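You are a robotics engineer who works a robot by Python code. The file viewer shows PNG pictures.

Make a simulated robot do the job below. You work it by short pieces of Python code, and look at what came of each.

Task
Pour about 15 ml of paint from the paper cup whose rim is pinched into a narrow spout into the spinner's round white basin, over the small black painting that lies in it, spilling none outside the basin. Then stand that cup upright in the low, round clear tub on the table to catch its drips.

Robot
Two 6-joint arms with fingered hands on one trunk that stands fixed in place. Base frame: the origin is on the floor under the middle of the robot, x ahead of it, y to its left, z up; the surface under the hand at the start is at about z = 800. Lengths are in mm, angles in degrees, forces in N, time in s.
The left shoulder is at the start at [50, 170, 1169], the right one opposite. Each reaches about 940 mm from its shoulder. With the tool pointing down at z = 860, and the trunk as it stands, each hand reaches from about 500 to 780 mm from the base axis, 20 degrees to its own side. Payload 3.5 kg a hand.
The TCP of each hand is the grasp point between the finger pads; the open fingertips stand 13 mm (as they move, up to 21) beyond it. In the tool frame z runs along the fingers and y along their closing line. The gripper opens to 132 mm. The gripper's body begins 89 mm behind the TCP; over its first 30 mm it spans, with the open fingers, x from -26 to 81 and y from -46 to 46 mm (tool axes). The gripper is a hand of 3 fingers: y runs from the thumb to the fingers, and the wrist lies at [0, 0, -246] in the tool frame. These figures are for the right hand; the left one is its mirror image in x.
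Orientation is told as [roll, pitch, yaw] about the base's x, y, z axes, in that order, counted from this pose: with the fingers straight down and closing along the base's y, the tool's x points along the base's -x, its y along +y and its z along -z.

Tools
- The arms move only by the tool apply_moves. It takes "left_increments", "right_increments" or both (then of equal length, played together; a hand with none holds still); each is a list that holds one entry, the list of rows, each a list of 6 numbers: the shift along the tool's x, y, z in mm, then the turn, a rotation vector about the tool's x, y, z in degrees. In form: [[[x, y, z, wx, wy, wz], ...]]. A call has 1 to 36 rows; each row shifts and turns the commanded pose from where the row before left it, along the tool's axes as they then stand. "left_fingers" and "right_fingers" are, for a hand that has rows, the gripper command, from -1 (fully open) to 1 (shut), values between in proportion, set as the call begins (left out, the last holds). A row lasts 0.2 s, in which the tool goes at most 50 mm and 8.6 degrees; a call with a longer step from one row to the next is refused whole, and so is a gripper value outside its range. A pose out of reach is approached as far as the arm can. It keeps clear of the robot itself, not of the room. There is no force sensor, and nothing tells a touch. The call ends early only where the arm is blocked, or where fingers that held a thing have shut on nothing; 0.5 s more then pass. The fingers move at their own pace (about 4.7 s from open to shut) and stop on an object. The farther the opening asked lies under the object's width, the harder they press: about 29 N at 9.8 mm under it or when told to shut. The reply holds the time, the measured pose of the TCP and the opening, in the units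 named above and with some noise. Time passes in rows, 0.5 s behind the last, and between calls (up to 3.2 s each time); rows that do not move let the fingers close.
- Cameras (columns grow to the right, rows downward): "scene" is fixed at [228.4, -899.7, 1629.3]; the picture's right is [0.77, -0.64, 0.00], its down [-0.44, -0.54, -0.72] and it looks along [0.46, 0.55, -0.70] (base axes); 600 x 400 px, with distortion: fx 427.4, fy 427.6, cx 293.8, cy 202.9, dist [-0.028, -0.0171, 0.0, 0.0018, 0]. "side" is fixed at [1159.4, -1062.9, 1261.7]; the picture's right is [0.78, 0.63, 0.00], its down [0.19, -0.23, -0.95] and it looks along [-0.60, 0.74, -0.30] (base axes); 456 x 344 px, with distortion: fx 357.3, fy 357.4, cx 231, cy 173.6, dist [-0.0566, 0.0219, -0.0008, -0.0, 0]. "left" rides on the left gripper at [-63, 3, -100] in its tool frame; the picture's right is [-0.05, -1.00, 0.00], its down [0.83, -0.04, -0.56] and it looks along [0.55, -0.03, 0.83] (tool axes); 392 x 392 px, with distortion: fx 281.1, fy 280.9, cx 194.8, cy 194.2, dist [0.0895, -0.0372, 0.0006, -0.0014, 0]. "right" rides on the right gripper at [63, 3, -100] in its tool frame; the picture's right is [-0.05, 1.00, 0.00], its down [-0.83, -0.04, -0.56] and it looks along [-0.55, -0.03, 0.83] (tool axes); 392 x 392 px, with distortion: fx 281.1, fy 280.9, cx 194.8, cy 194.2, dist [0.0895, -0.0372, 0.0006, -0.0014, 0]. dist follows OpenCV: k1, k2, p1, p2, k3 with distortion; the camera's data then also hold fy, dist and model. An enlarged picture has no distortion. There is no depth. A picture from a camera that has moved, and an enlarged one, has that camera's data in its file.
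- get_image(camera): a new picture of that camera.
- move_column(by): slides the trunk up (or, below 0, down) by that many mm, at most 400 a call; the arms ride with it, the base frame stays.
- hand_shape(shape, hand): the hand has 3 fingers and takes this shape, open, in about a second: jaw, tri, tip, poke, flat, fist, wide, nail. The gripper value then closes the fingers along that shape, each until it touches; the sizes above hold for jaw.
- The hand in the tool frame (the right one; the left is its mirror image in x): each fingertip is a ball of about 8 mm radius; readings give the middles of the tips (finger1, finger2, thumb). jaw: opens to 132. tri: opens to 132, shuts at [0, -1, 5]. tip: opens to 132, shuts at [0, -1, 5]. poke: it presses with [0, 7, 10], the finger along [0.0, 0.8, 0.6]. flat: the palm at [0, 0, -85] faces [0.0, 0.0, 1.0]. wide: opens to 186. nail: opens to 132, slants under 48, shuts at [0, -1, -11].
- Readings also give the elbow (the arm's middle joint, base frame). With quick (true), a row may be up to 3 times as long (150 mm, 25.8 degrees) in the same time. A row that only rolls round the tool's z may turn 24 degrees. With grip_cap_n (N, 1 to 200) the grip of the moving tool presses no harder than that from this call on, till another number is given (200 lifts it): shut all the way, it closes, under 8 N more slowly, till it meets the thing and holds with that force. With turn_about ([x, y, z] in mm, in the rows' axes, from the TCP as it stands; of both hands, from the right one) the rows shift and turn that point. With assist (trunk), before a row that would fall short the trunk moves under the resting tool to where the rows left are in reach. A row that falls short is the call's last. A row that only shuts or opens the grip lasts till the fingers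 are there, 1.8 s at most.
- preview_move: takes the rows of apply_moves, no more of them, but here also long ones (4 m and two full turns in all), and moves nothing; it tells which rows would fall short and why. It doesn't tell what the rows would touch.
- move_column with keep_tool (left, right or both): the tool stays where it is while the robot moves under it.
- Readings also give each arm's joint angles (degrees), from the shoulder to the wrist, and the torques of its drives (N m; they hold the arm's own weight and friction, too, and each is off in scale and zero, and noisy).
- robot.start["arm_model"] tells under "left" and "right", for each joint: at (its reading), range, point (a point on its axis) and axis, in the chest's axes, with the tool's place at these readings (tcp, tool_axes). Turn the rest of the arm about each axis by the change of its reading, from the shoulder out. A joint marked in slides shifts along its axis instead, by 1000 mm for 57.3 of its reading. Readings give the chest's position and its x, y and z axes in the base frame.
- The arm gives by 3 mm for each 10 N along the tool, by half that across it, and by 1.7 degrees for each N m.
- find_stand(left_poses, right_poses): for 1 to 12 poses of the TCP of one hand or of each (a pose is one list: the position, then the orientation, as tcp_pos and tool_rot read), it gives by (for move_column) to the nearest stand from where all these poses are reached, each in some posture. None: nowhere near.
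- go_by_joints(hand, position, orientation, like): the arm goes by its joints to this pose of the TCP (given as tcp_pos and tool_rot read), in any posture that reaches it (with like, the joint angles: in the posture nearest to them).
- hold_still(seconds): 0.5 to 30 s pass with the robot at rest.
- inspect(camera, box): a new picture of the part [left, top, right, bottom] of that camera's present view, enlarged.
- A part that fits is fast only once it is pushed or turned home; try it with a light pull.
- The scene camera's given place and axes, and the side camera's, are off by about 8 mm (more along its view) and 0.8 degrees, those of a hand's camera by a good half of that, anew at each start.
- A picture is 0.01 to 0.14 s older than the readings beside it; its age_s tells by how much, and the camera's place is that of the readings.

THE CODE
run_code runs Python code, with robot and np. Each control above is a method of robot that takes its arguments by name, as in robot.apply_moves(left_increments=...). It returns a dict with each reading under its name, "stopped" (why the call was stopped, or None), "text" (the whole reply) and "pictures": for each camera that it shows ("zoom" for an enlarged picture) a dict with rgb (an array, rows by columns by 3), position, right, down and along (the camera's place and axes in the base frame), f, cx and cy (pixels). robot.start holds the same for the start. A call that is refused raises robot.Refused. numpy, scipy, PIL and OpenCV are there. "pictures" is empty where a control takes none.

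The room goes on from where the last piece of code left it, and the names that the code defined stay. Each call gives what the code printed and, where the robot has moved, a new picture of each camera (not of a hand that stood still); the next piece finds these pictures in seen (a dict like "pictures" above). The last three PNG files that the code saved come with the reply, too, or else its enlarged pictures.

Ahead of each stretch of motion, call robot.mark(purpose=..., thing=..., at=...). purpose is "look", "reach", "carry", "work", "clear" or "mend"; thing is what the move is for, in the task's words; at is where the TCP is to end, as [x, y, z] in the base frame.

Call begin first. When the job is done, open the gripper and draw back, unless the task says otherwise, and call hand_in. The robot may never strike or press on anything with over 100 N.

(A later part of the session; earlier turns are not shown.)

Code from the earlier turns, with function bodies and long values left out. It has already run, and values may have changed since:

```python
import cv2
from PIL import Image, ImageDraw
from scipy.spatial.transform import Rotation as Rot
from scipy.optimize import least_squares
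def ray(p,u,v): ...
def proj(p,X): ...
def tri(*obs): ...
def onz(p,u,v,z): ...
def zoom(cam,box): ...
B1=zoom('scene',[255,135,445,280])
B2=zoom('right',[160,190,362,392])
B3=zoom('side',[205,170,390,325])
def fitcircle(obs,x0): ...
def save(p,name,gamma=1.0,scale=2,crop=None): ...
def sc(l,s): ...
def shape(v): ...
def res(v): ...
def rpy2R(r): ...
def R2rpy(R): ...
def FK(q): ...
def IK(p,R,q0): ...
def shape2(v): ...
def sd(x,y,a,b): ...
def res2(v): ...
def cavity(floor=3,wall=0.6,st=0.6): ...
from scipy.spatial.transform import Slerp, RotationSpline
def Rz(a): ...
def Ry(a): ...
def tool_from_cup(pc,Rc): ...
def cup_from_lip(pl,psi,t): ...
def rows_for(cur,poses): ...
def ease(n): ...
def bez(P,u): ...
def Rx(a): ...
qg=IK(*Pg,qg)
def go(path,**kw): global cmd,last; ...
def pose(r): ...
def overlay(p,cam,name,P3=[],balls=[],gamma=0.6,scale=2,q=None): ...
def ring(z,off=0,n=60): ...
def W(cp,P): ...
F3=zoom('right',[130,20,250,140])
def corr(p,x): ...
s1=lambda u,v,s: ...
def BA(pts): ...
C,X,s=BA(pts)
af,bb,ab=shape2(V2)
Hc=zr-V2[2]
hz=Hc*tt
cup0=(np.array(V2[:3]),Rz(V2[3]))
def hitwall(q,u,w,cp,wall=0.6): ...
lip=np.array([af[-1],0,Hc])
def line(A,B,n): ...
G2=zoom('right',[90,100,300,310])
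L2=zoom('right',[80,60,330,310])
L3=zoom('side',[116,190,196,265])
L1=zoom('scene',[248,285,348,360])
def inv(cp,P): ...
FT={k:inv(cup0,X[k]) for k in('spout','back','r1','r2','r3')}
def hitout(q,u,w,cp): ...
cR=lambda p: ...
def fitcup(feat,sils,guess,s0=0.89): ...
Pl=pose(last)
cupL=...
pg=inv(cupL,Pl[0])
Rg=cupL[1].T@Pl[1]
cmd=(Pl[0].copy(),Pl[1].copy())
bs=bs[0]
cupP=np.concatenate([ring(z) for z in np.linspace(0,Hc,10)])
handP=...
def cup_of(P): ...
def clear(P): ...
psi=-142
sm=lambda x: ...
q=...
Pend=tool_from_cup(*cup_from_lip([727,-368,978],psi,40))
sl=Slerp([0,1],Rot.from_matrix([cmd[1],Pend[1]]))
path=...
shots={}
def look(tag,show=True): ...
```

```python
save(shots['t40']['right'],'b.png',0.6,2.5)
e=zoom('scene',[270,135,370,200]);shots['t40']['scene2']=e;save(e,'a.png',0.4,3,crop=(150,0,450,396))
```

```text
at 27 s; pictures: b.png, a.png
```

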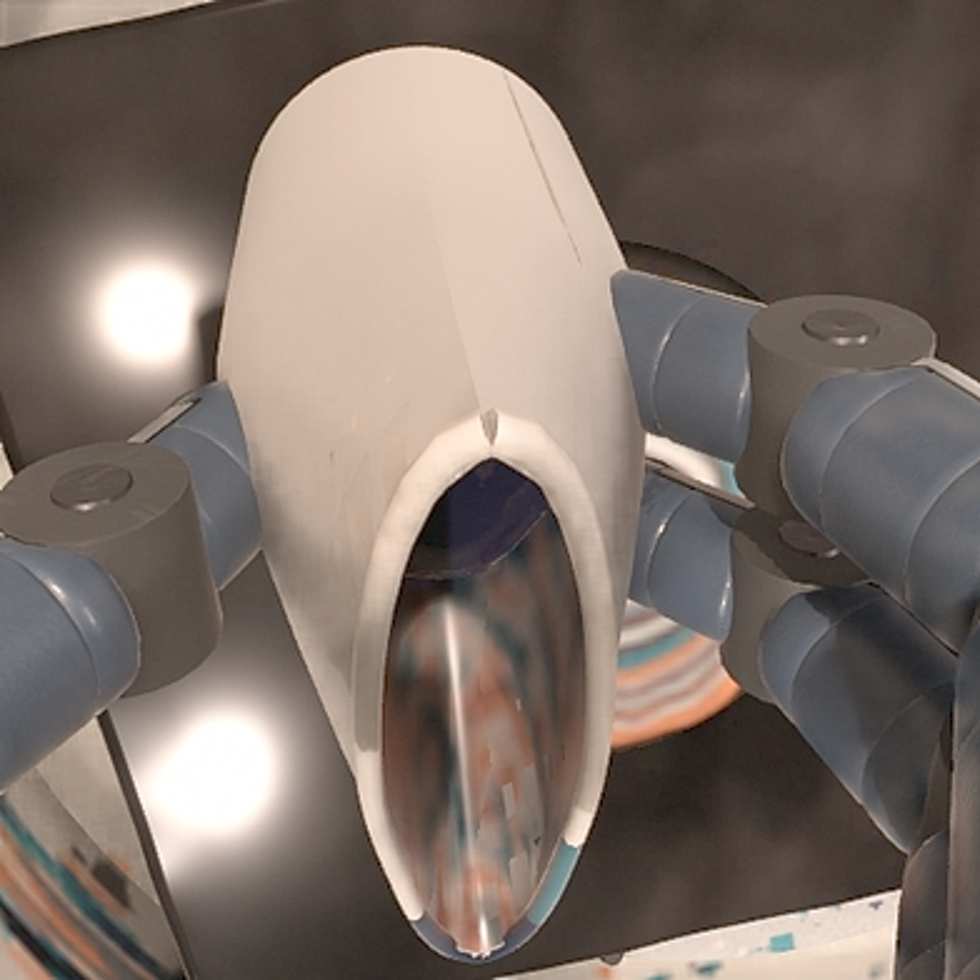

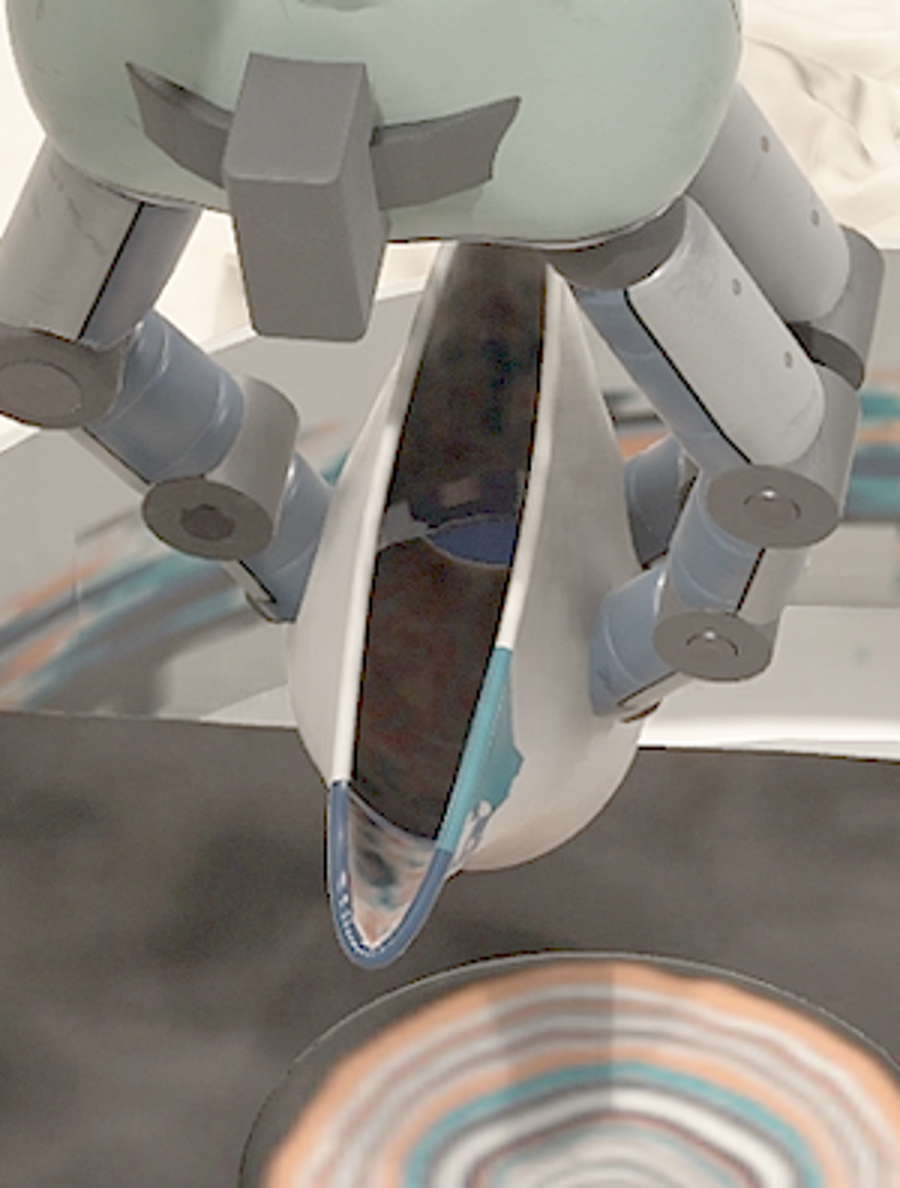

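```python
np.set_printoptions(precision=2)
sh=shots['t40']
cup40,S=fitcup([('right',sh['right'],2.5,dict(back=(492,437),r1=(417,918),r2=(574,845),r3=(535,922),spout=(480,954),st=(581,264),sb=(505,71))),
('side',sh['side'],2.5,dict(spout=(366,379),r1=(441,312),r2=(527,282),r3=(423,352),back=(780,93))),
('scene',sh['scene'],2,dict(spout=(557,444),r1=(537,333),r2=(638,248),r3=(604,377)))],
[('right',sh['right'],2.5,[(420,45),(310,85),(252,165),(232,270),(217,360),(290,625),(560,120),(612,235)]),('side',sh['side'],2.5,[(715,586),(790,561),(850,520),(886,470),(858,400),(820,315),(797,210),(670,555),(610,495),(520,442)])],cup_of(sh['P']))
print('in hand',inv(cup40,sh['P'][0]),pg,np.degrees(Rot.from_matrix(cup40[1].T@sh['P'][1]@Rg.T).as_rotvec()))
def hitwallS(q,u,w,cp,S,wall=0.6):
    o,d=ray(q,u,w);o=inv(cp,o)/S;d=cp[1].T@d/S
    z=np.linspace(Hc,0,3000);P=o+np.outer((z-o[2])/d[2],d)
    A=np.where(P[:,0]>0,np.interp(z,hz,af),np.interp(z,hz,ab))-wall;B=np.interp(z,hz,bb)-wall
    i=np.where(np.hypot(P[:,0]/A,P[:,1]/B)<1)[0];return P[i.max()] if len(i) else P[0]*np.nan
GG={fl:cavity(fl) for fl in(1,4)}
def vol(cp,P): return [round(float(((G@cp[1][2])<P@cp[1][2]).sum()*dv),1) for G,dv in GG.values()]
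def edge(p,cam,uv,scale,cp,S,off=(0,0)):
    for u,w in sc(uv,scale):
        P=hitwallS(corr(p,C[cam]),u+off[0],w+off[1],cp,S);print(cam,P,'below lip %.2f'%((lip-P)@cp[1][2]),vol(cp,P))
edge(sh['right2'],'right',[(330,222),(400,227),(470,214),(540,170),(598,98)],2.5,cup40,S)
edge(sh['scene'],'scene',[(565,178),(600,163),(635,157),(560,349),(590,363)],2,cup40,S)
print('upright',[(h,vol(cup0,np.array([0,0,h]))) for h in(18,19,20)])
n=zoom('right',[80,60,330,310])
def shift(a,b,u,v,h=14):
    A=cv2.cvtColor(a['rgb'],cv2.COLOR_RGB2GRAY).astype(np.float32);B=cv2.cvtColor(b['rgb'],cv2.COLOR_RGB2GRAY).astype(np.float32)
    u=int(round(u));v=int(round(v));A=cv2.copyMakeBorder(A,60,60,60,60,cv2.BORDER_REPLICATE);B=cv2.copyMakeBorder(B,60,60,60,60,cv2.BORDER_REPLICATE);u+=60;v+=60
    m=cv2.matchTemplate(B[v-h-30:v+h+31,u-h-30:u+h+31],A[v-h:v+h+1,u-h:u+h+1],cv2.TM_CCOEFF_NORMED);j,i=np.unravel_index(m[1:-1,1:-1].argmax(),(59,59));i+=1;j+=1
    f=lambda a,b,c:0.5*(a-c)/(a-2*b+c)
    return np.array([i-30+f(*m[j,i-1:i+2]),j-30+f(*m[j-1:j+2,i]),m[j,i]])
print(shift(sh['right'],n,492/2.5,440/2.5),shift(sh['right'],n,574/2.5,845/2.5,8),shift(sh['right'],n,450/2.5,576/2.5,10))
save(n,'b.png',0.6,2.5)
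```

```text
cup [ 806.34 -310.38  949.53] yaw,pitch,roll [-142.91   36.87    0.02] S [1.   0.89 1.  ] rms 0.9712493024531907 camshift [-1.63 -0.49  1.95  1.1  -0.74  0.22]
in hand [-7.01 -2.08 48.58] [-6.09 -1.22 47.24] [-0.54  3.06  0.43]
right [30.5  -6.27 38.44] below lip 19.11 [34.5, 29.0]
right [31.45 -0.49 38.8 ] below lip 19.39 [33.5, 28.0]
right [30.79  5.4  38.61] below lip 19.15 [34.2, 28.7]
right [28.13 11.4  36.99] below lip 18.84 [35.2, 29.6]
right [24.27 16.53 33.68] below lip 19.17 [34.2, 28.7]
scene [-15.17 -21.73  10.4 ] below lip 14.15 [49.5, 43.4]
scene [-21.17 -14.52   4.9 ] below lip 14.95 [46.9, 40.8]
scene [-24.51  -6.49   1.81] below lip 15.41 [45.4, 39.3]
scene [ 31.07 -10.23  44.48] below lip 14.63 [48.0, 41.9]
scene [23.5  -8.63  0.  ] below lip 45.66 [0.0, 0.0]
upright [(18, [36.8, 30.6]), (19, [39.6, 33.5]), (20, [42.5, 36.4])]
[  7.79 -20.75   0.96] [ 1.88 -0.17  0.99] [  4.27 -16.62   0.66]
at 30 s; pictures: b.png
```

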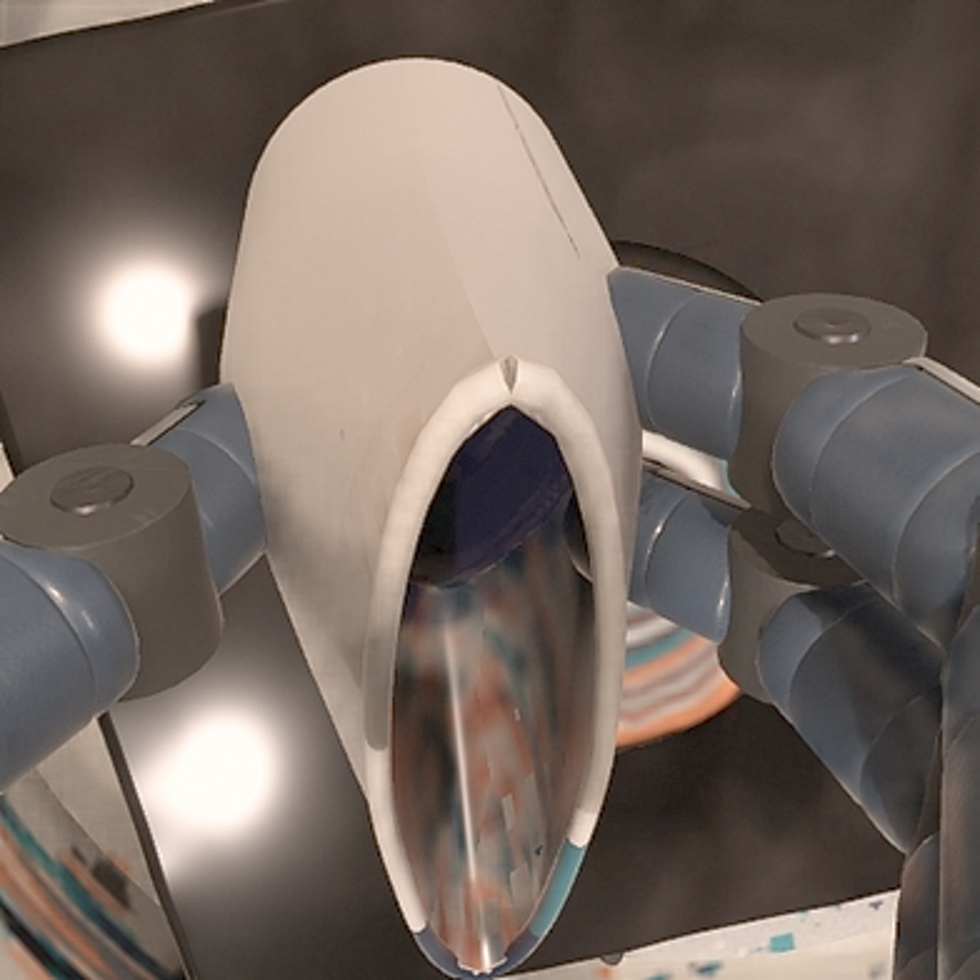

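```python
def fith(p,d,sl_,guess,scale=2.5,pr=True):
    q=cR(p)
    def unpack(v): return (guess[0]+v[:3],guess[1]@Rot.from_rotvec(np.radians(v[3:6])).as_matrix()),np.array([1,v[6],1])
    rays=[ray(q,u,w) for u,w in sc(sl_,scale)]
    def f(v):
        cp,S=unpack(v);r=[]
        for k,(u,w) in d.items():
            x=W(cp,FT[k]*S);dep=(x-q['position'])@q['along'];r+=list((proj(q,x)[0]-s1(u,w,scale))*dep/q['f']/0.2)
        for o,dd in rays:
            o=inv(cp,o)/S;dd=cp[1].T@dd/S
            t0=-(o-[0,0,40])@dd/(dd@dd);P=o+np.outer(t0+np.linspace(-80,80,641),dd)
            z=np.clip(P[:,2],0,Hc);e=sd(P[:,0],P[:,1],np.where(P[:,0]>0,np.interp(z,hz,af),np.interp(z,hz,ab)),np.interp(z,hz,bb))
            r.append(np.maximum(e,np.maximum(-P[:,2],P[:,2]-Hc)).min()/0.35)
        return np.array(r)
    s=least_squares(f,np.r_[np.zeros(6),0.88],x_scale=np.r_[np.ones(6),0.02]);cp,S=unpack(s.x)
    if pr:print('cup',cp[0],'ypr',Rot.from_matrix(cp[1]).as_euler('ZYX',degrees=True),'S',S[1],'rms',np.sqrt((s.fun**2).mean()))
    return cp,S
c24,_=fith(sh['right'],dict(back=(492,437),r1=(417,918),r2=(574,845),r3=(535,922),spout=(480,954),st=(581,264),sb=(505,71)),[(420,45),(310,85),(252,165),(232,270),(217,360),(290,625),(560,120),(612,235)],cup40)
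c30,S30=fith(n,dict(back=(511,385),r1=(421,930),r2=(578,845),r3=(539,932),spout=(485,972),st=(578,255),sb=(499,86)),[(420,57),(310,100),(252,185),(232,290),(220,375),(560,148),(605,245)],cup40)
edge(n,'right',[(415,582),(445,588),(490,570),(530,537)],2.5,c30,S30)
pg0,Rg0=pg.copy(),Rg.copy()
Pn=pose(last);pg=inv(c30,Pn[0]);Rg=c30[1].T@Pn[1];print(pg)
pitch=lambda cp:Rot.from_matrix(cp[1]).as_euler('ZYX',degrees=True)[1]
assert abs(pitch(c24)-36.87)<0.8 and 32<pitch(c30)<36
cmd=(Pn[0].copy(),Pn[1].copy())
Pend=tool_from_cup(*cup_from_lip([757,-368,963],psi,50))
robot.mark(purpose='work',thing='pour paint from the pinched paper cup over the painting',at=[float(x) for x in Pend[0]])
r=go(line(cmd,Pend,9),right_fingers=1,grip_cap_n=5.5)
n1=zoom('right',[80,70,330,320])
last=robot.hold_still(seconds=1.0);print(last['t'],last['right_fingertips'])
n2=zoom('right',[80,70,330,320])
def look(tag):
    cp=cup_of(pose(last));c=W(cp,[35,0,55])
    u,v=proj(corr(robot.start['pictures']['scene'],C['scene']),c)[0];a=zoom('scene',[int(u-50),int(v-28),int(u+50),int(v+42)])
    u,v=proj(corr(robot.start['pictures']['side'],C['side']),c)[0];s=zoom('side',[int(u-50),int(v-42),int(u+50),int(v+38)])
    shots[tag]=dict(scene=a,side=s,P=pose(last),t=last['t'])
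    save(a,'a.png',0.5,2);save(s,'c.png',0.6,2.5)
look('t50');save(n2,'b.png',0.6,2.5)
d1=shift(n,n1,511/2.5,388/2.5);print(d1,n['cy']-n1['cy'],shift(n1,n2,511/2.5+d1[0],388/2.5+d1[1]))
```

```text
cup [ 806.28 -310.32  949.86] ypr [-142.98   36.95   -0.1 ] S 0.8910720800029024 rms 0.8978569885571516
cup [ 804.27 -311.14  948.3 ] ypr [-143.67   34.14   -1.44] S 0.8766482851299768 rms 1.3766101532335535
right [30.56 -4.77 37.44] below lip 22.19 [36.7, 30.8]
right [31.33 -0.04 38.41] below lip 21.92 [37.5, 31.6]
right [29.79  7.43 37.13] below lip 22.27 [36.5, 30.6]
right [26.11 14.16 34.74] below lip 22.32 [36.4, 30.5]
[-7.12 -2.39 48.66]
stopped None t 32.9
cmd [ 809.81 -323.71  991.01] [   6.33   31.93 -140.97]
right_tcp_pos [808.6, -323.5, 990.6]
right_tool_rot [6.1, 31.8, -140.9]
right_finger_gap 26.6
right_shape jaw
right_fingertips [[11.4, 21.4, 4.5], [-11.6, 22.4, 5.0], [0.0, -21.9, 4.7]]
right_joint angles [18.5, 92.6, 0.0, 14.7, 24.1, -70.6, 30.5]
right_joint torques [-0.67, 17.72, 0.43, 2.36, 0.59, 0.46, -0.05]
right_elbow [594.6, -354.6, 1192.1]
right joints allow a turn about the tool's z of [140.0, -200.0]
chest position [0.8, -0.6, 1168.3]
34.2 [[11.4, 21.0, 4.9], [-11.6, 22.4, 5.0], [0.0, -21.9, 4.7]]
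[-11.87   0.78   0.94] 15.199999999999989 [  5.03 -14.13   0.98]
at 35 s; pictures: scene, right, side, a.png, c.png, b.png
```

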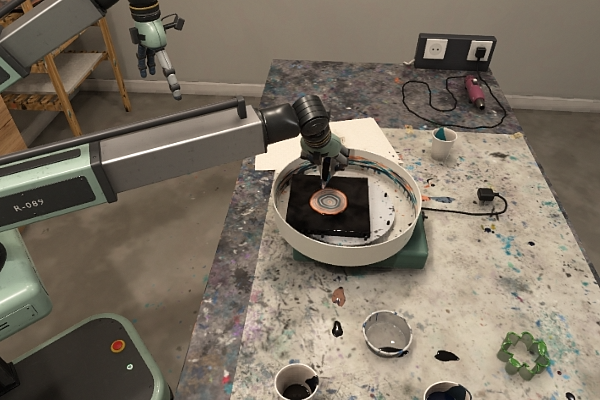

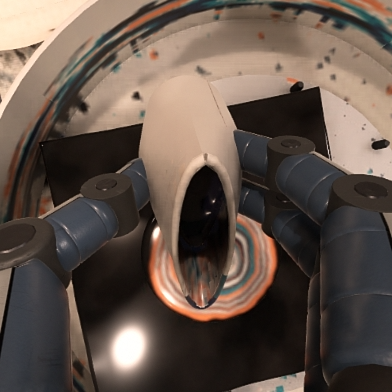

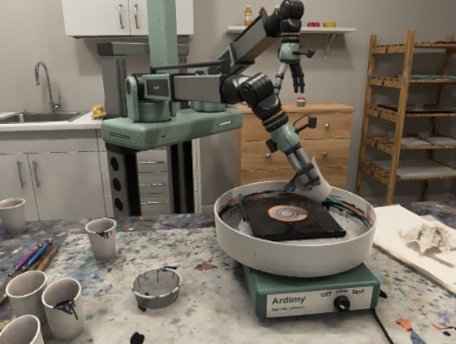

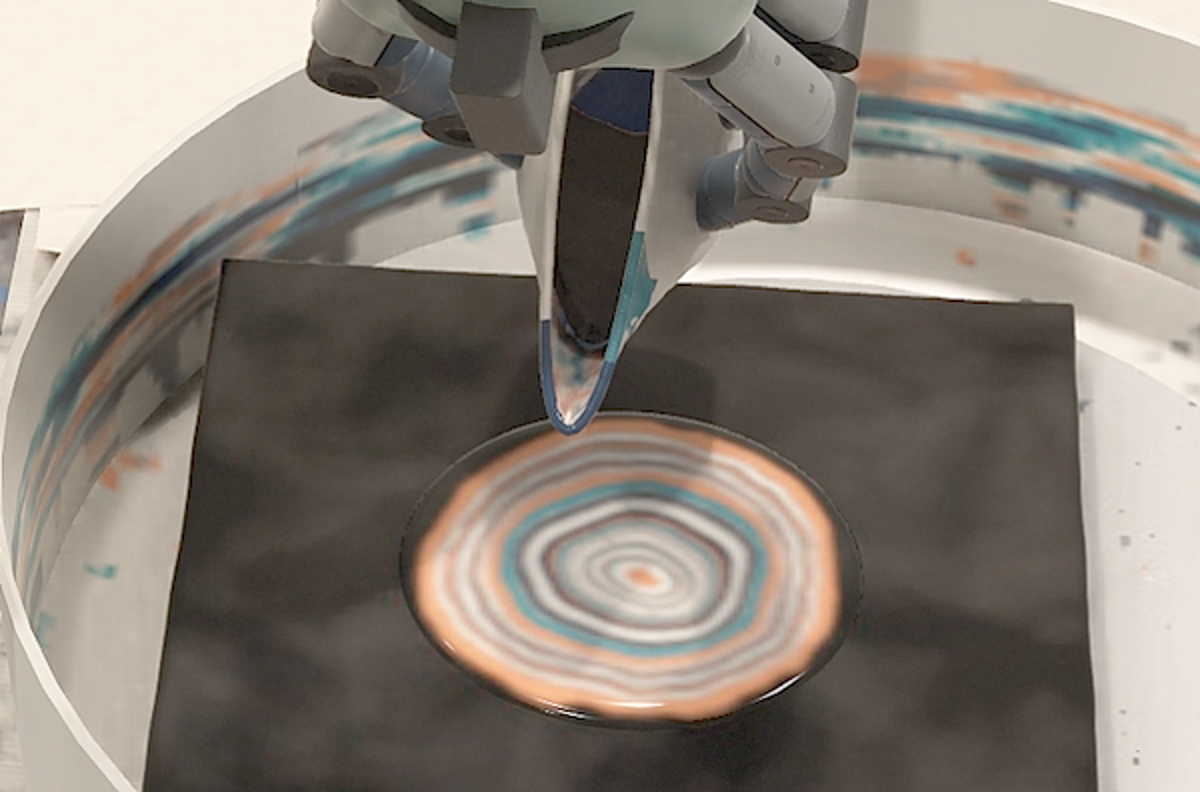

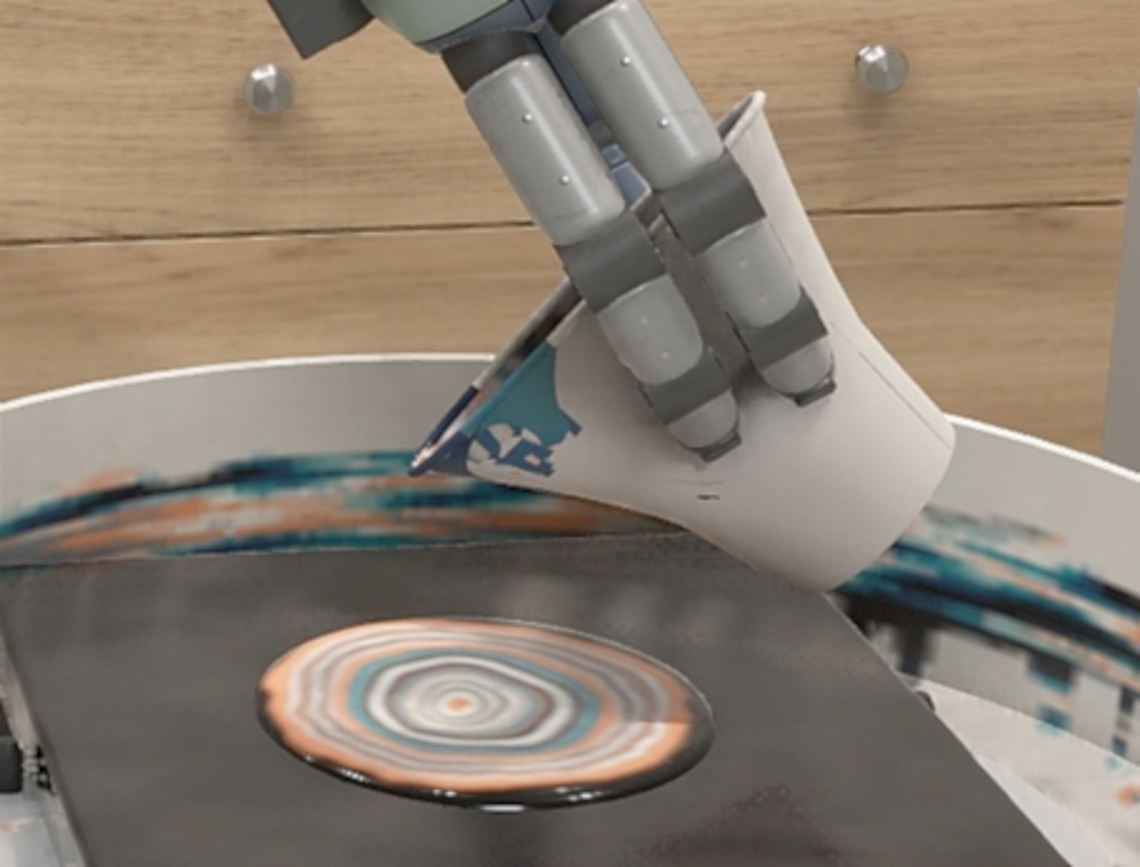

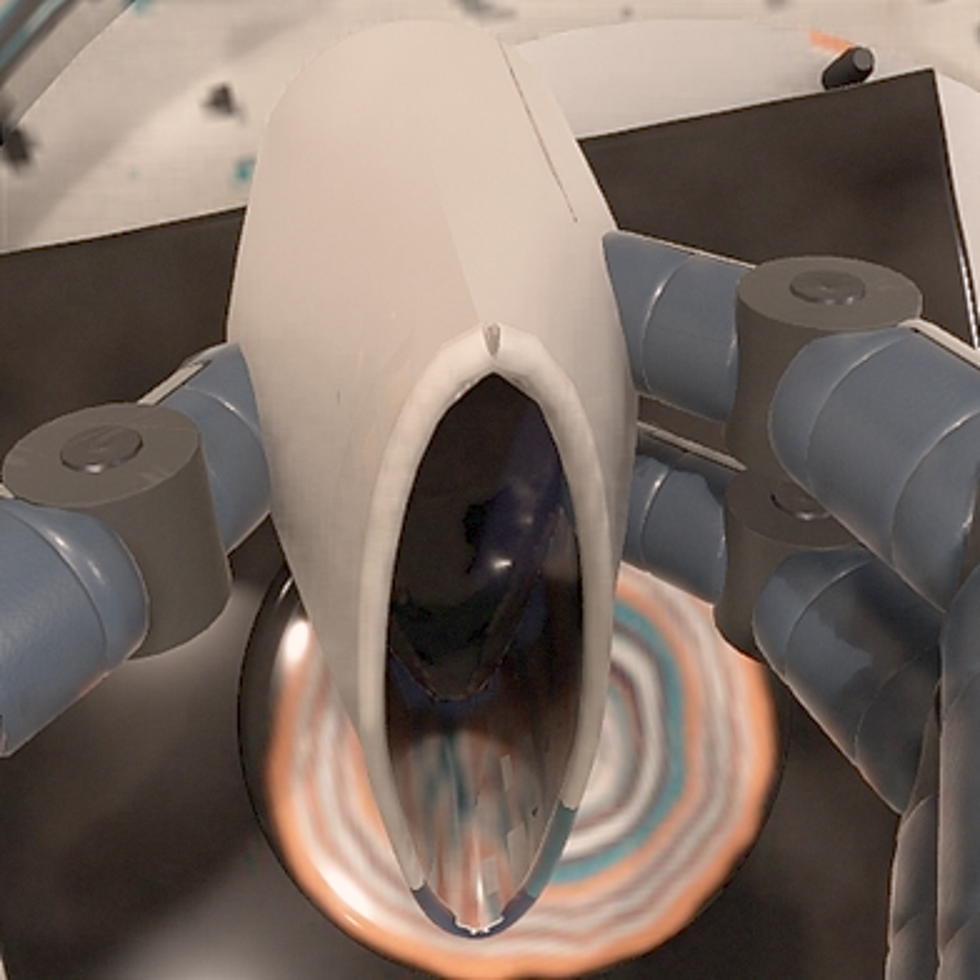

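```python
ser=[]
for i in range(8):
    z=robot.inspect(camera='right',box=[80,70,330,320]);p=z['pictures']['zoom'];ser.append(p);print(z.get('t'),shift(n2,p,493/2.5,355/2.5))
sh=shots['t50']
c34,S34=fith(n2,dict(back=(493,349),r1=(419,888),r2=(570,807),r3=(534,894),spout=(479,931),st=(576,222),sb=(501,43)),[(410,19),(310,62),(264,135),(245,210),(227,330),(295,585),(580,140),(612,215)],cup_of(sh['P']))
edge(n2,'right',[(392,652),(415,682),(450,701),(487,683),(520,610),(548,548)],2.5,c34,S34)
c35,S35=fitcup([('right',n2,2.5,dict(back=(493,349),r1=(419,888),r2=(570,807),r3=(534,894),spout=(479,931),st=(576,222),sb=(501,43))),
('side',sh['side'],2.5,dict(spout=(416,470),r1=(476,389),r2=(552,345),r3=(464,431),back=(758,98))),
('scene',sh['scene'],2,dict(spout=(570,429),r1=(545,320),r2=(639,233),r3=(610,362)))],[('side',sh['side'],2.5,[(825,591),(880,560),(925,505),(955,440),(900,365),(830,275),(760,565),(680,526),(580,497)])],c34)
save(ser[-1],'b.png',0.45,2.5);save(n1,'a.png',0.45,2.5)
```

```text
None [-0.04 -0.12  1.  ]
None [-0.03 -0.12  1.  ]
None [-0.03 -0.12  1.  ]
None [-0.03 -0.12  1.  ]
None [-0.03 -0.13  1.  ]
None [-0.03 -0.12  1.  ]
None [-0.03 -0.13  1.  ]
None [-0.03 -0.13  1.  ]
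cup [ 837.13 -305.98  955.04] ypr [-141.53   50.38    1.  ] S 0.8595332398124865 rms 0.8278691549017019
right [ 34.4  -10.16  52.68] below lip 1.05 [32.5, 28.3]
right [37.93 -6.93 55.63] below lip 1.86 [29.9, 26.0]
right [40.9  -1.59 57.44] below lip 2.93 [26.8, 23.0]
right [39.31  4.52 56.02] below lip 2.55 [27.9, 24.0]
right [32.56 10.62 48.93] below lip 1.80 [30.1, 26.1]
right [26.66 15.69 43.11] below lip 0.90 [33.0, 28.8]
cup [ 837.41 -306.22  955.24] yaw,pitch,roll [-141.5    50.45    1.24] S [0.99 0.84 1.  ] rms 1.1490121844099652 camshift [-1.54 -0.38  2.6   1.72 -0.73  0.82]
at 40 s; pictures: b.png, a.png
```

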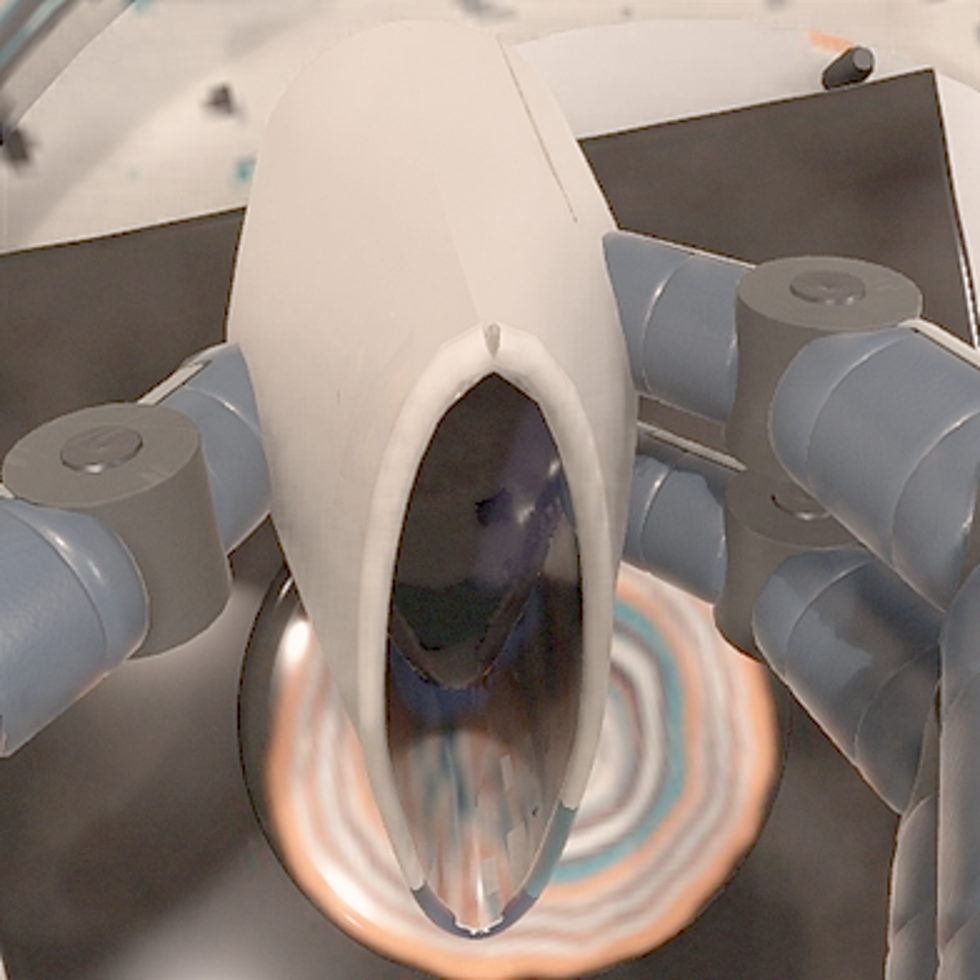

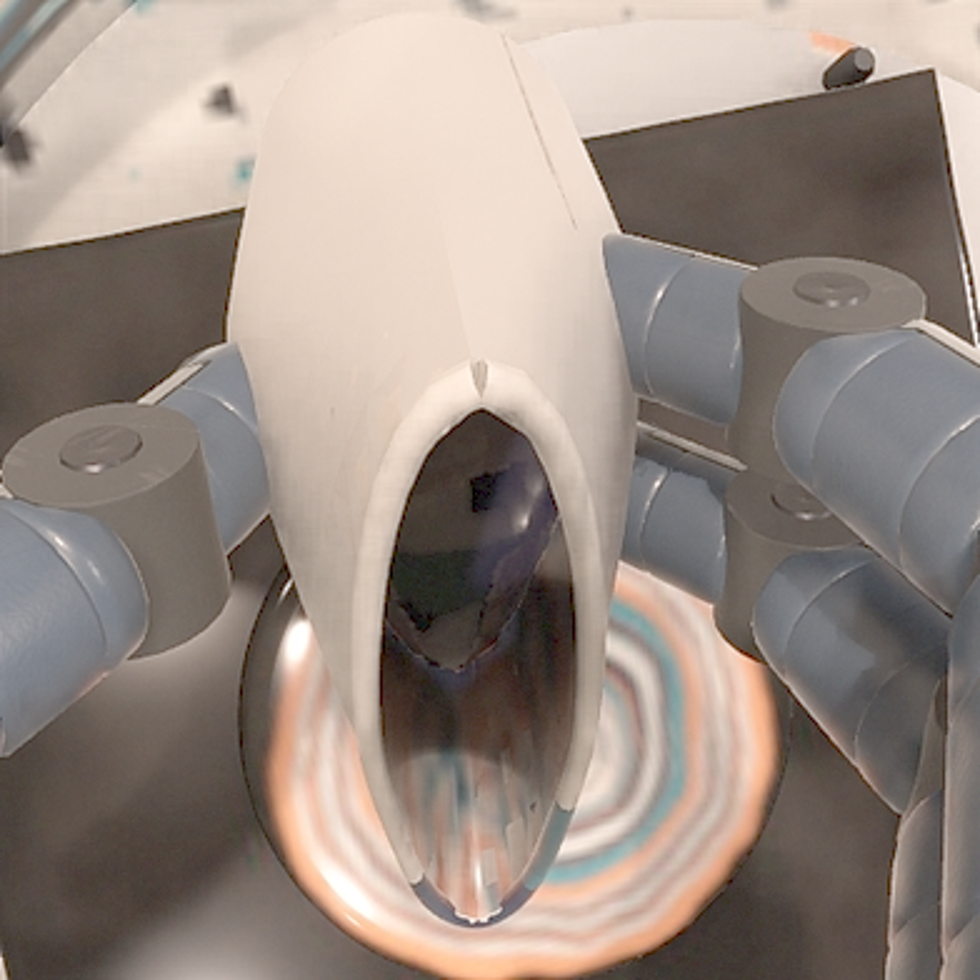

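```python
e=zoom('scene',[275,140,375,205]);shots['t50']['e']=e
save(e,'a.png',0.4,4,crop=(190,60,420,330))
h=zoom('right',[150,190,260,300]);shots['t50']['h']=h;save(h,'b.png',0.4,2.5)
def aligned(p,cam,scale,d,cp,S):
    q=corr(p,C[cam]);dl=np.mean([np.array(s1(u,w,scale))-proj(q,W(cp,FT[k]*S))[0] for k,(u,w) in d.items()],0)
    q['cx']=q['cx']+dl[0];q['cy']=q['cy']+dl[1];return q
def oncupz(q,u,w,cp,S,z):
    o,d=ray(q,u,w);o=inv(cp,o)/S;d=cp[1].T@d/S;return o+d*(z-o[2])/d[2]
q=aligned(sh['scene'],'scene',2,dict(spout=(570,429),r1=(545,320),r2=(639,233),r3=(610,362)),c34,S34)
for u,w in sc([(575,110),(600,121),(625,131),(645,132)],2):
    for z in (1,4): P=oncupz(q,u,w,c34,S34,z);print(P,(lip-P)@c34[1][2],vol(c34,P))
T,er=tri((q,*s1(592,346,2)),(cR(n2),*s1(452,701,2.5)));P=inv(c34,T);print('tip',P,er,(lip-P)@c34[1][2],vol(c34,P))
s4=shots['t40'];q=aligned(s4['scene'],'scene',2,dict(spout=(557,444),r1=(537,333),r2=(638,248),r3=(604,377)),c24,S)
for u,w in sc([(565,178),(600,163),(619,169),(628,182),(642,188)],2):
    for z in (1,4): P=oncupz(q,u,w,c24,S,z);print(P,(lip-P)@c24[1][2],vol(c24,P))
T,er=tri((q,*s1(590,362,2)),(cR(s4['right2']),*s1(420,226,2.5)));P=inv(c24,T);print('tip',P,er,(lip-P)@c24[1][2],vol(c24,P))
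```

```text
[-10.12 -19.59   1.  ] -0.18123486622932913 [36.6, 32.2]
[-10.03 -19.2    4.  ] -2.0340122103791756 [43.3, 38.6]
[ -8.37 -12.63   1.  ] 1.0835691943648156 [32.4, 28.2]
[ -8.29 -12.26   4.  ] -0.7726646340488743 [38.7, 34.2]
[-6.86 -5.72  1.  ] 2.1746329844370775 [29.0, 25.1]
[-6.78 -5.37  4.  ] 0.31541747297957407 [34.9, 30.6]
[-7.21 -0.45  1.  ] 1.844703353442486 [30.0, 26.0]
[-7.13 -0.12  4.  ] -0.013610519086712809 [36.0, 31.7]
tip [41.25 -0.54 57.21] [0.55 0.55] 3.3411866722111845 [25.7, 22.0]
[-17.92 -21.48   1.  ] 19.820697492599024 [32.1, 26.7]
[-17.15 -21.03   4.  ] 17.882982343688226 [37.6, 31.9]
[-22.54 -13.41   1.  ] 17.05535313075611 [40.1, 34.2]
[-21.76 -12.99   4.  ] 15.125548842659041 [46.0, 40.0]
[-21.8   -8.39   1.  ] 17.50472828323209 [38.7, 32.9]
[-21.03  -7.97   4.  ] 15.573638461104094 [44.6, 38.6]
[-19.13  -5.55   1.  ] 19.115656688487377 [34.0, 28.5]
[-18.36  -5.14   4.  ] 17.179958460053562 [39.7, 33.9]
[-18.23  -1.78   1.  ] 19.662263853922575 [32.5, 27.1]
[-17.46  -1.39   4.  ] 17.725001938424924 [38.0, 32.3]
tip [31.13 -0.19 39.19] [1.29 1.29] 18.821708092464945 [34.8, 29.3]
at 43 s; pictures: a.png, b.png
```

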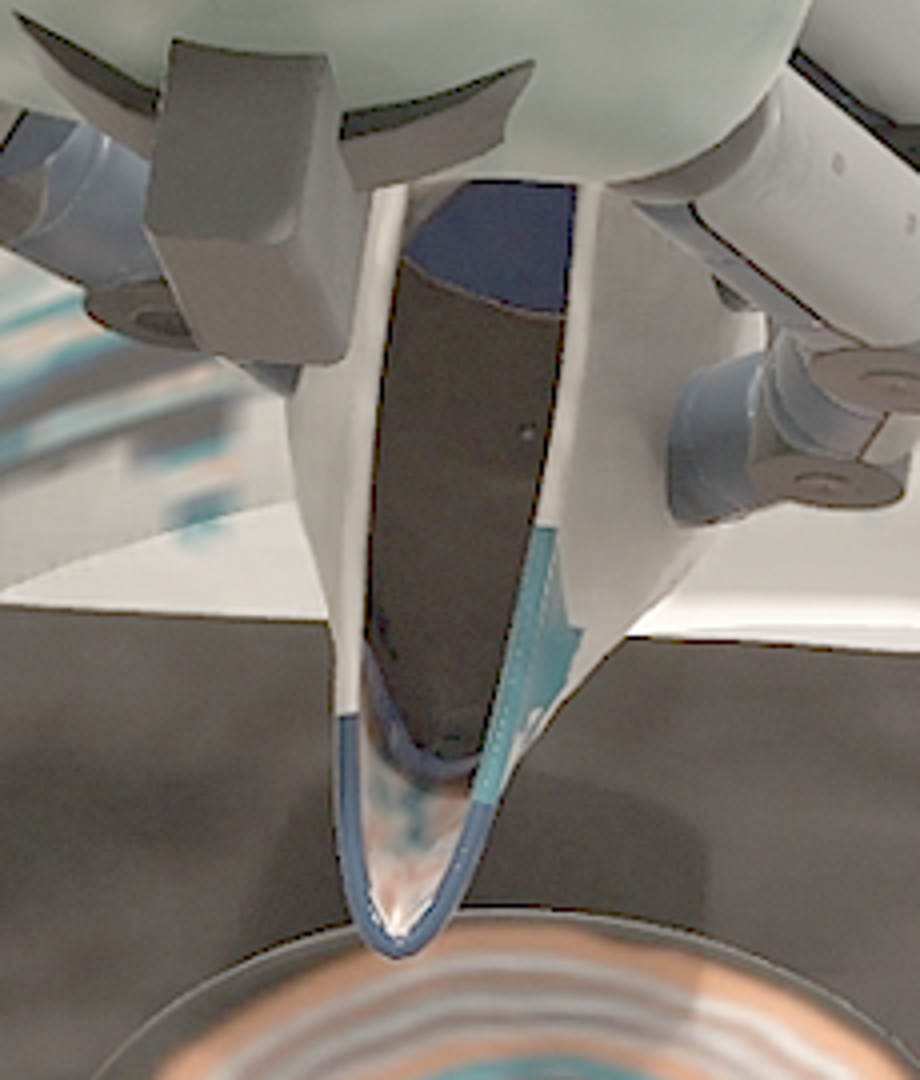

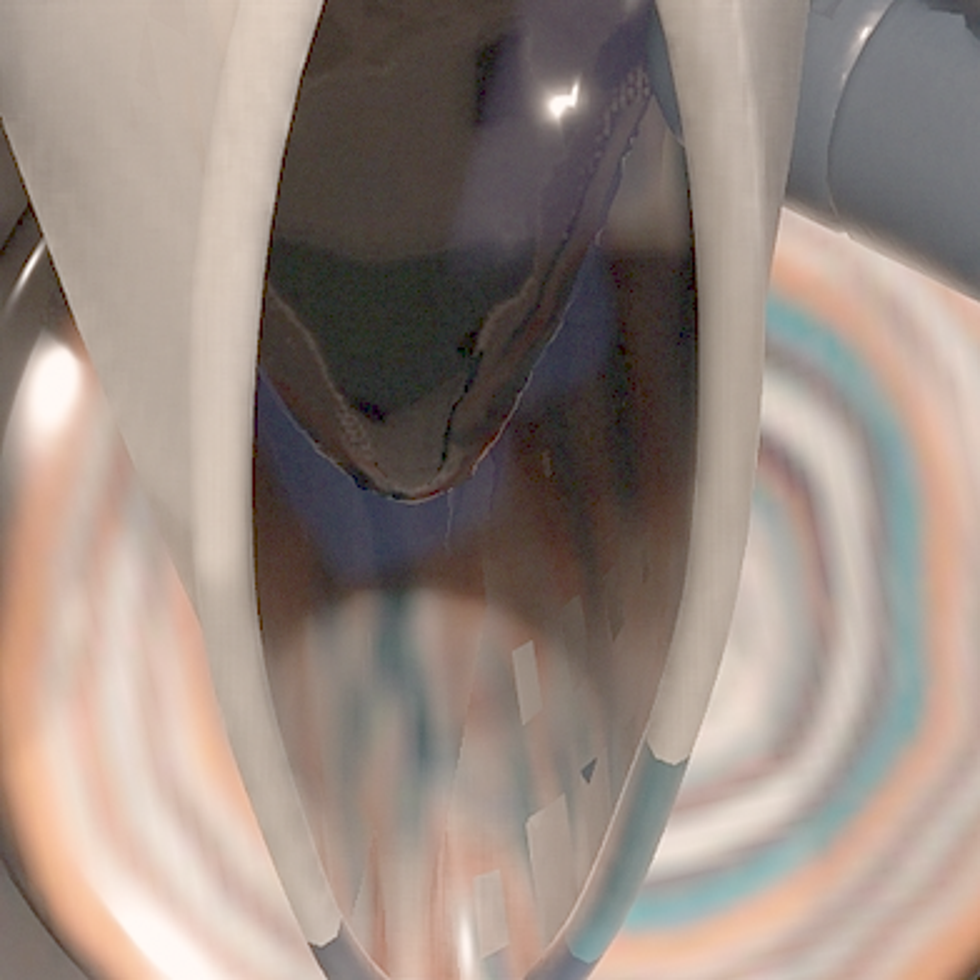

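```python
def cav(fa,fb,fk,floor=1,wall=0.6,st=0.6):
    g=np.mgrid[-58:60:st,-40:40:st,floor+st/2:Hc:st].reshape(3,-1).T
    g=g+np.random.default_rng(0).uniform(-st/2,st/2,g.shape)
    A=np.where(g[:,0]>0,fa(g[:,2]),fk(g[:,2]))-wall;B=fb(g[:,2])-wall
    return g[(g[:,0]/A)**2+(g[:,1]/B)**2<1],st**3/1000
vis=lambda arr:(lambda z:np.interp(z,hz,arr));lin=lambda a,b:(lambda z:a+(b-a)*z/Hc)
r0=25.8
HY={'visual':cav(vis(af),vis(bb),vis(ab)),'loft':cav(lin(r0,58.6),lin(r0,11.1),lin(r0,52.4)),'loftsym':cav(lin(r0,52.4),lin(r0,11.1),lin(r0,52.4)),'hull':cav(lin(r0,58.6),vis(bb),lin(r0,52.4)),'round':cav(lin(r0,37),lin(r0,37),lin(r0,37))}
def Vh(h,t,zax):
    G,dv=HY[h];return float((G[:,2]<zax+G[:,0]*np.tan(np.radians(t))).sum()*dv)
data=[(0,19),(34.14,16.9),(36.9,15.4),(50.4,9.2)]
for h in HY:
    print(h,np.array([Vh(h,*d) for d in data]),'men1',np.array([Vh(h,t,z-1/np.cos(np.radians(t))) for t,z in data]))
    lx={'loftsym':52,'round':36.5}.get(h,58)
    print('   cap',np.array([Vh(h,t,Hc-lx*np.tan(np.radians(t))) for t in range(48,72,2)]))
edge(shots['t50']['h'],'right',[(262,372),(320,447),(370,487),(412,502),(470,475),(520,398),(560,320),(600,240),(635,135)],2.5,c34,S34)
```

```text
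visual [39.62 36.89 34.   29.03] men1 [37.23 34.03 31.21 26.15]
   cap [48.51 39.32 30.88 23.31 16.72 11.27  7.    3.8   1.62  0.39  0.    0.  ]
loft [38.02 37.7  35.42 33.56] men1 [35.82 35.01 32.77 30.82]
   cap [50.24 42.67 35.55 28.95 22.92 17.45 12.58  8.33  4.77  1.98  0.19  0.  ]
loftsym [37.54 35.78 33.39 29.99] men1 [35.39 33.21 30.87 27.5 ]
   cap [59.53 52.11 44.92 38.11 31.7  25.77 20.33 15.38 10.95  7.12  3.91  1.44]
hull [43.51 45.06 42.51 42.11] men1 [40.71 41.61 39.12 38.51]
   cap [63.69 53.97 44.91 36.53 28.89 21.98 15.83 10.48  6.    2.49  0.24  0.  ]
round [39.88 36.88 33.99 28.42] men1 [37.46 34.03 31.22 25.78]
   cap [112.52 104.62  96.27  87.48  78.55  69.79  61.29  53.15  45.42  38.12  31.27  24.89]
right [ 33.4  -10.34  50.6 ] below lip 1.61 [30.7, 26.7]
right [37.22 -6.7  53.93] below lip 2.39 [28.3, 24.5]
right [39.55 -3.38 55.71] below lip 3.01 [26.6, 22.8]
right [40.44 -0.47 56.52] below lip 3.15 [26.2, 22.5]
right [39.35  3.79 55.6 ] below lip 2.85 [27.0, 23.2]
right [35.97  7.72 52.46] below lip 2.20 [28.9, 25.0]
right [32.49 10.91 49.29] below lip 1.51 [31.0, 27.0]
right [28.86 14.06 46.12] below lip 0.70 [33.6, 29.4]
right [24.98 17.09 41.33] below lip 0.73 [33.5, 29.3]
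at 43 s; pictures: none, as the robot has not moved
```

```python
Pn=shots['t50']['P'];pg=inv(c34,Pn[0]);Rg=c34[1].T@Pn[1];cmd=(Pn[0].copy(),Pn[1].copy())
LP=W(c34,lip);print(LP)
Pend=tool_from_cup(*cup_from_lip(LP+[3,0,-3],-141.5,54))
robot.mark(purpose='work',thing='pour paint from the pinched paper cup over the painting',at=[float(x) for x in Pend[0]])
r=go(line(cmd,Pend,5))
film=[]
def snap():
    f=dict(t=last['t'],P=pose(last),h=zoom('right',[80,70,330,320]),e=zoom('scene',[275,145,375,210]),s=zoom('side',[255,160,335,225]));film.append(f);return f
def sheet(fs):
    for k,name,crop,s_,g in(('h','b.png',(130,100,270,392),2.5,0.45),('e','a.png',(210,50,390,396),2,0.45),('s','c.png',(70,110,260,330),2,0.6)):
        ims=[save(f[k],'tmp.jpg',g,s_,crop) for f in fs];o=Image.new('RGB',(sum(i.width for i in ims),ims[0].height))
        for j,i in enumerate(ims):o.paste(i,(j*i.width,0))
        o.save(name)
snap()
for i in range(2):
    last=robot.hold_still(seconds=1.0);snap()
for f in film: print(f['t'],shift(n2,f['h'],493/2.5,355/2.5))
sheet(film)
```

```text
[ 756.65 -368.06  963.07]
stopped None t 44.6
cmd [ 810.01 -324.56  991.58] [   5.42   35.43 -140.45]
right_tcp_pos [809.3, -323.5, 991.1]
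right_tool_rot [5.6, 35.3, -140.6]
right_finger_gap 26.1
right_shape jaw
right_fingertips [[11.4, 21.0, 4.9], [-11.6, 22.4, 5.0], [0.0, -21.9, 4.7]]
right_joint angles [19.5, 92.0, 0.0, 14.5, 28.2, -69.3, 28.2]
right_joint torques [-0.4, 17.95, 0.48, 1.82, 0.68, 0.41, -0.06]
right_elbow [591.2, -358.2, 1188.8]
right joints allow a turn about the tool's z of [140.0, -200.0]
chest position [0.8, -0.6, 1168.3]
44.6 [ 0.15 -0.84  0.98]
45.6 [-4.36 18.01  0.98]
47.2 [-0.19 10.36  0.98]
at 48 s; pictures: scene, right, side, b.png, a.png, c.png
```

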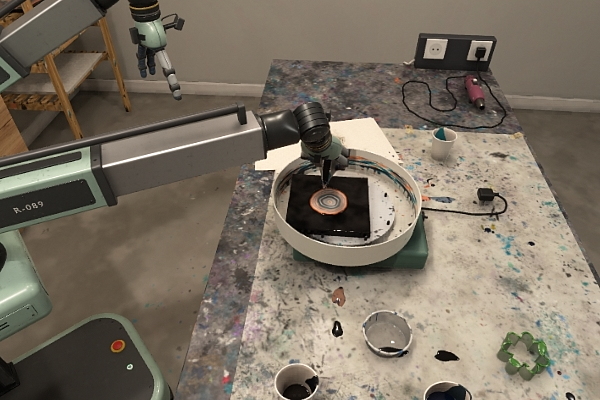

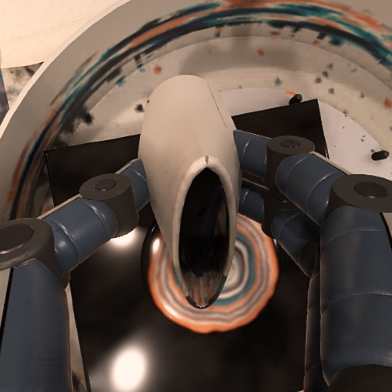

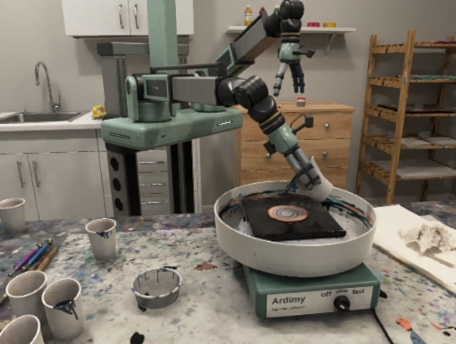

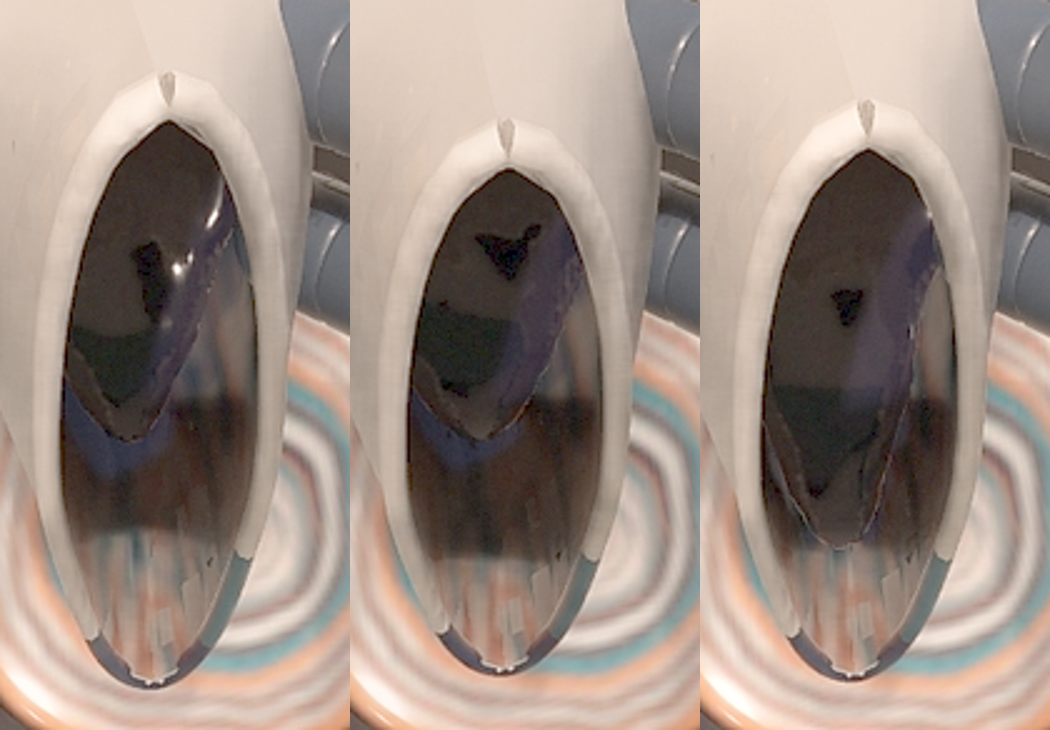

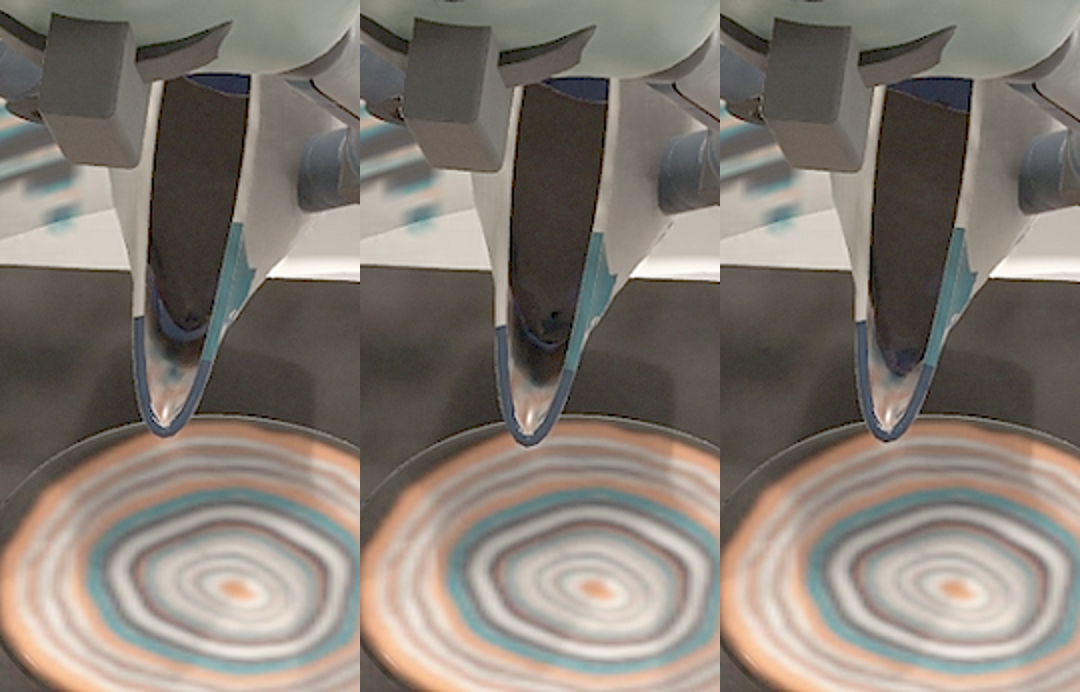

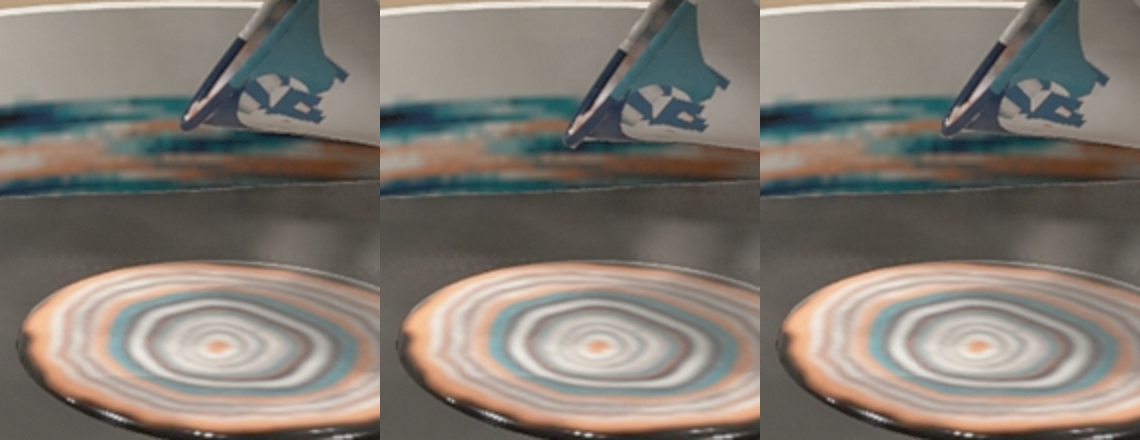

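```python
snap();snap()
for f in film[-2:]: print(f['t'],shift(n2,f['h'],493/2.5,355/2.5))
sheet(film[-3:])
```

```text
47.2 [2.23 3.03 0.98]
47.2 [2.24 3.02 0.98]
at 52 s; pictures: b.png, a.png, c.png
```

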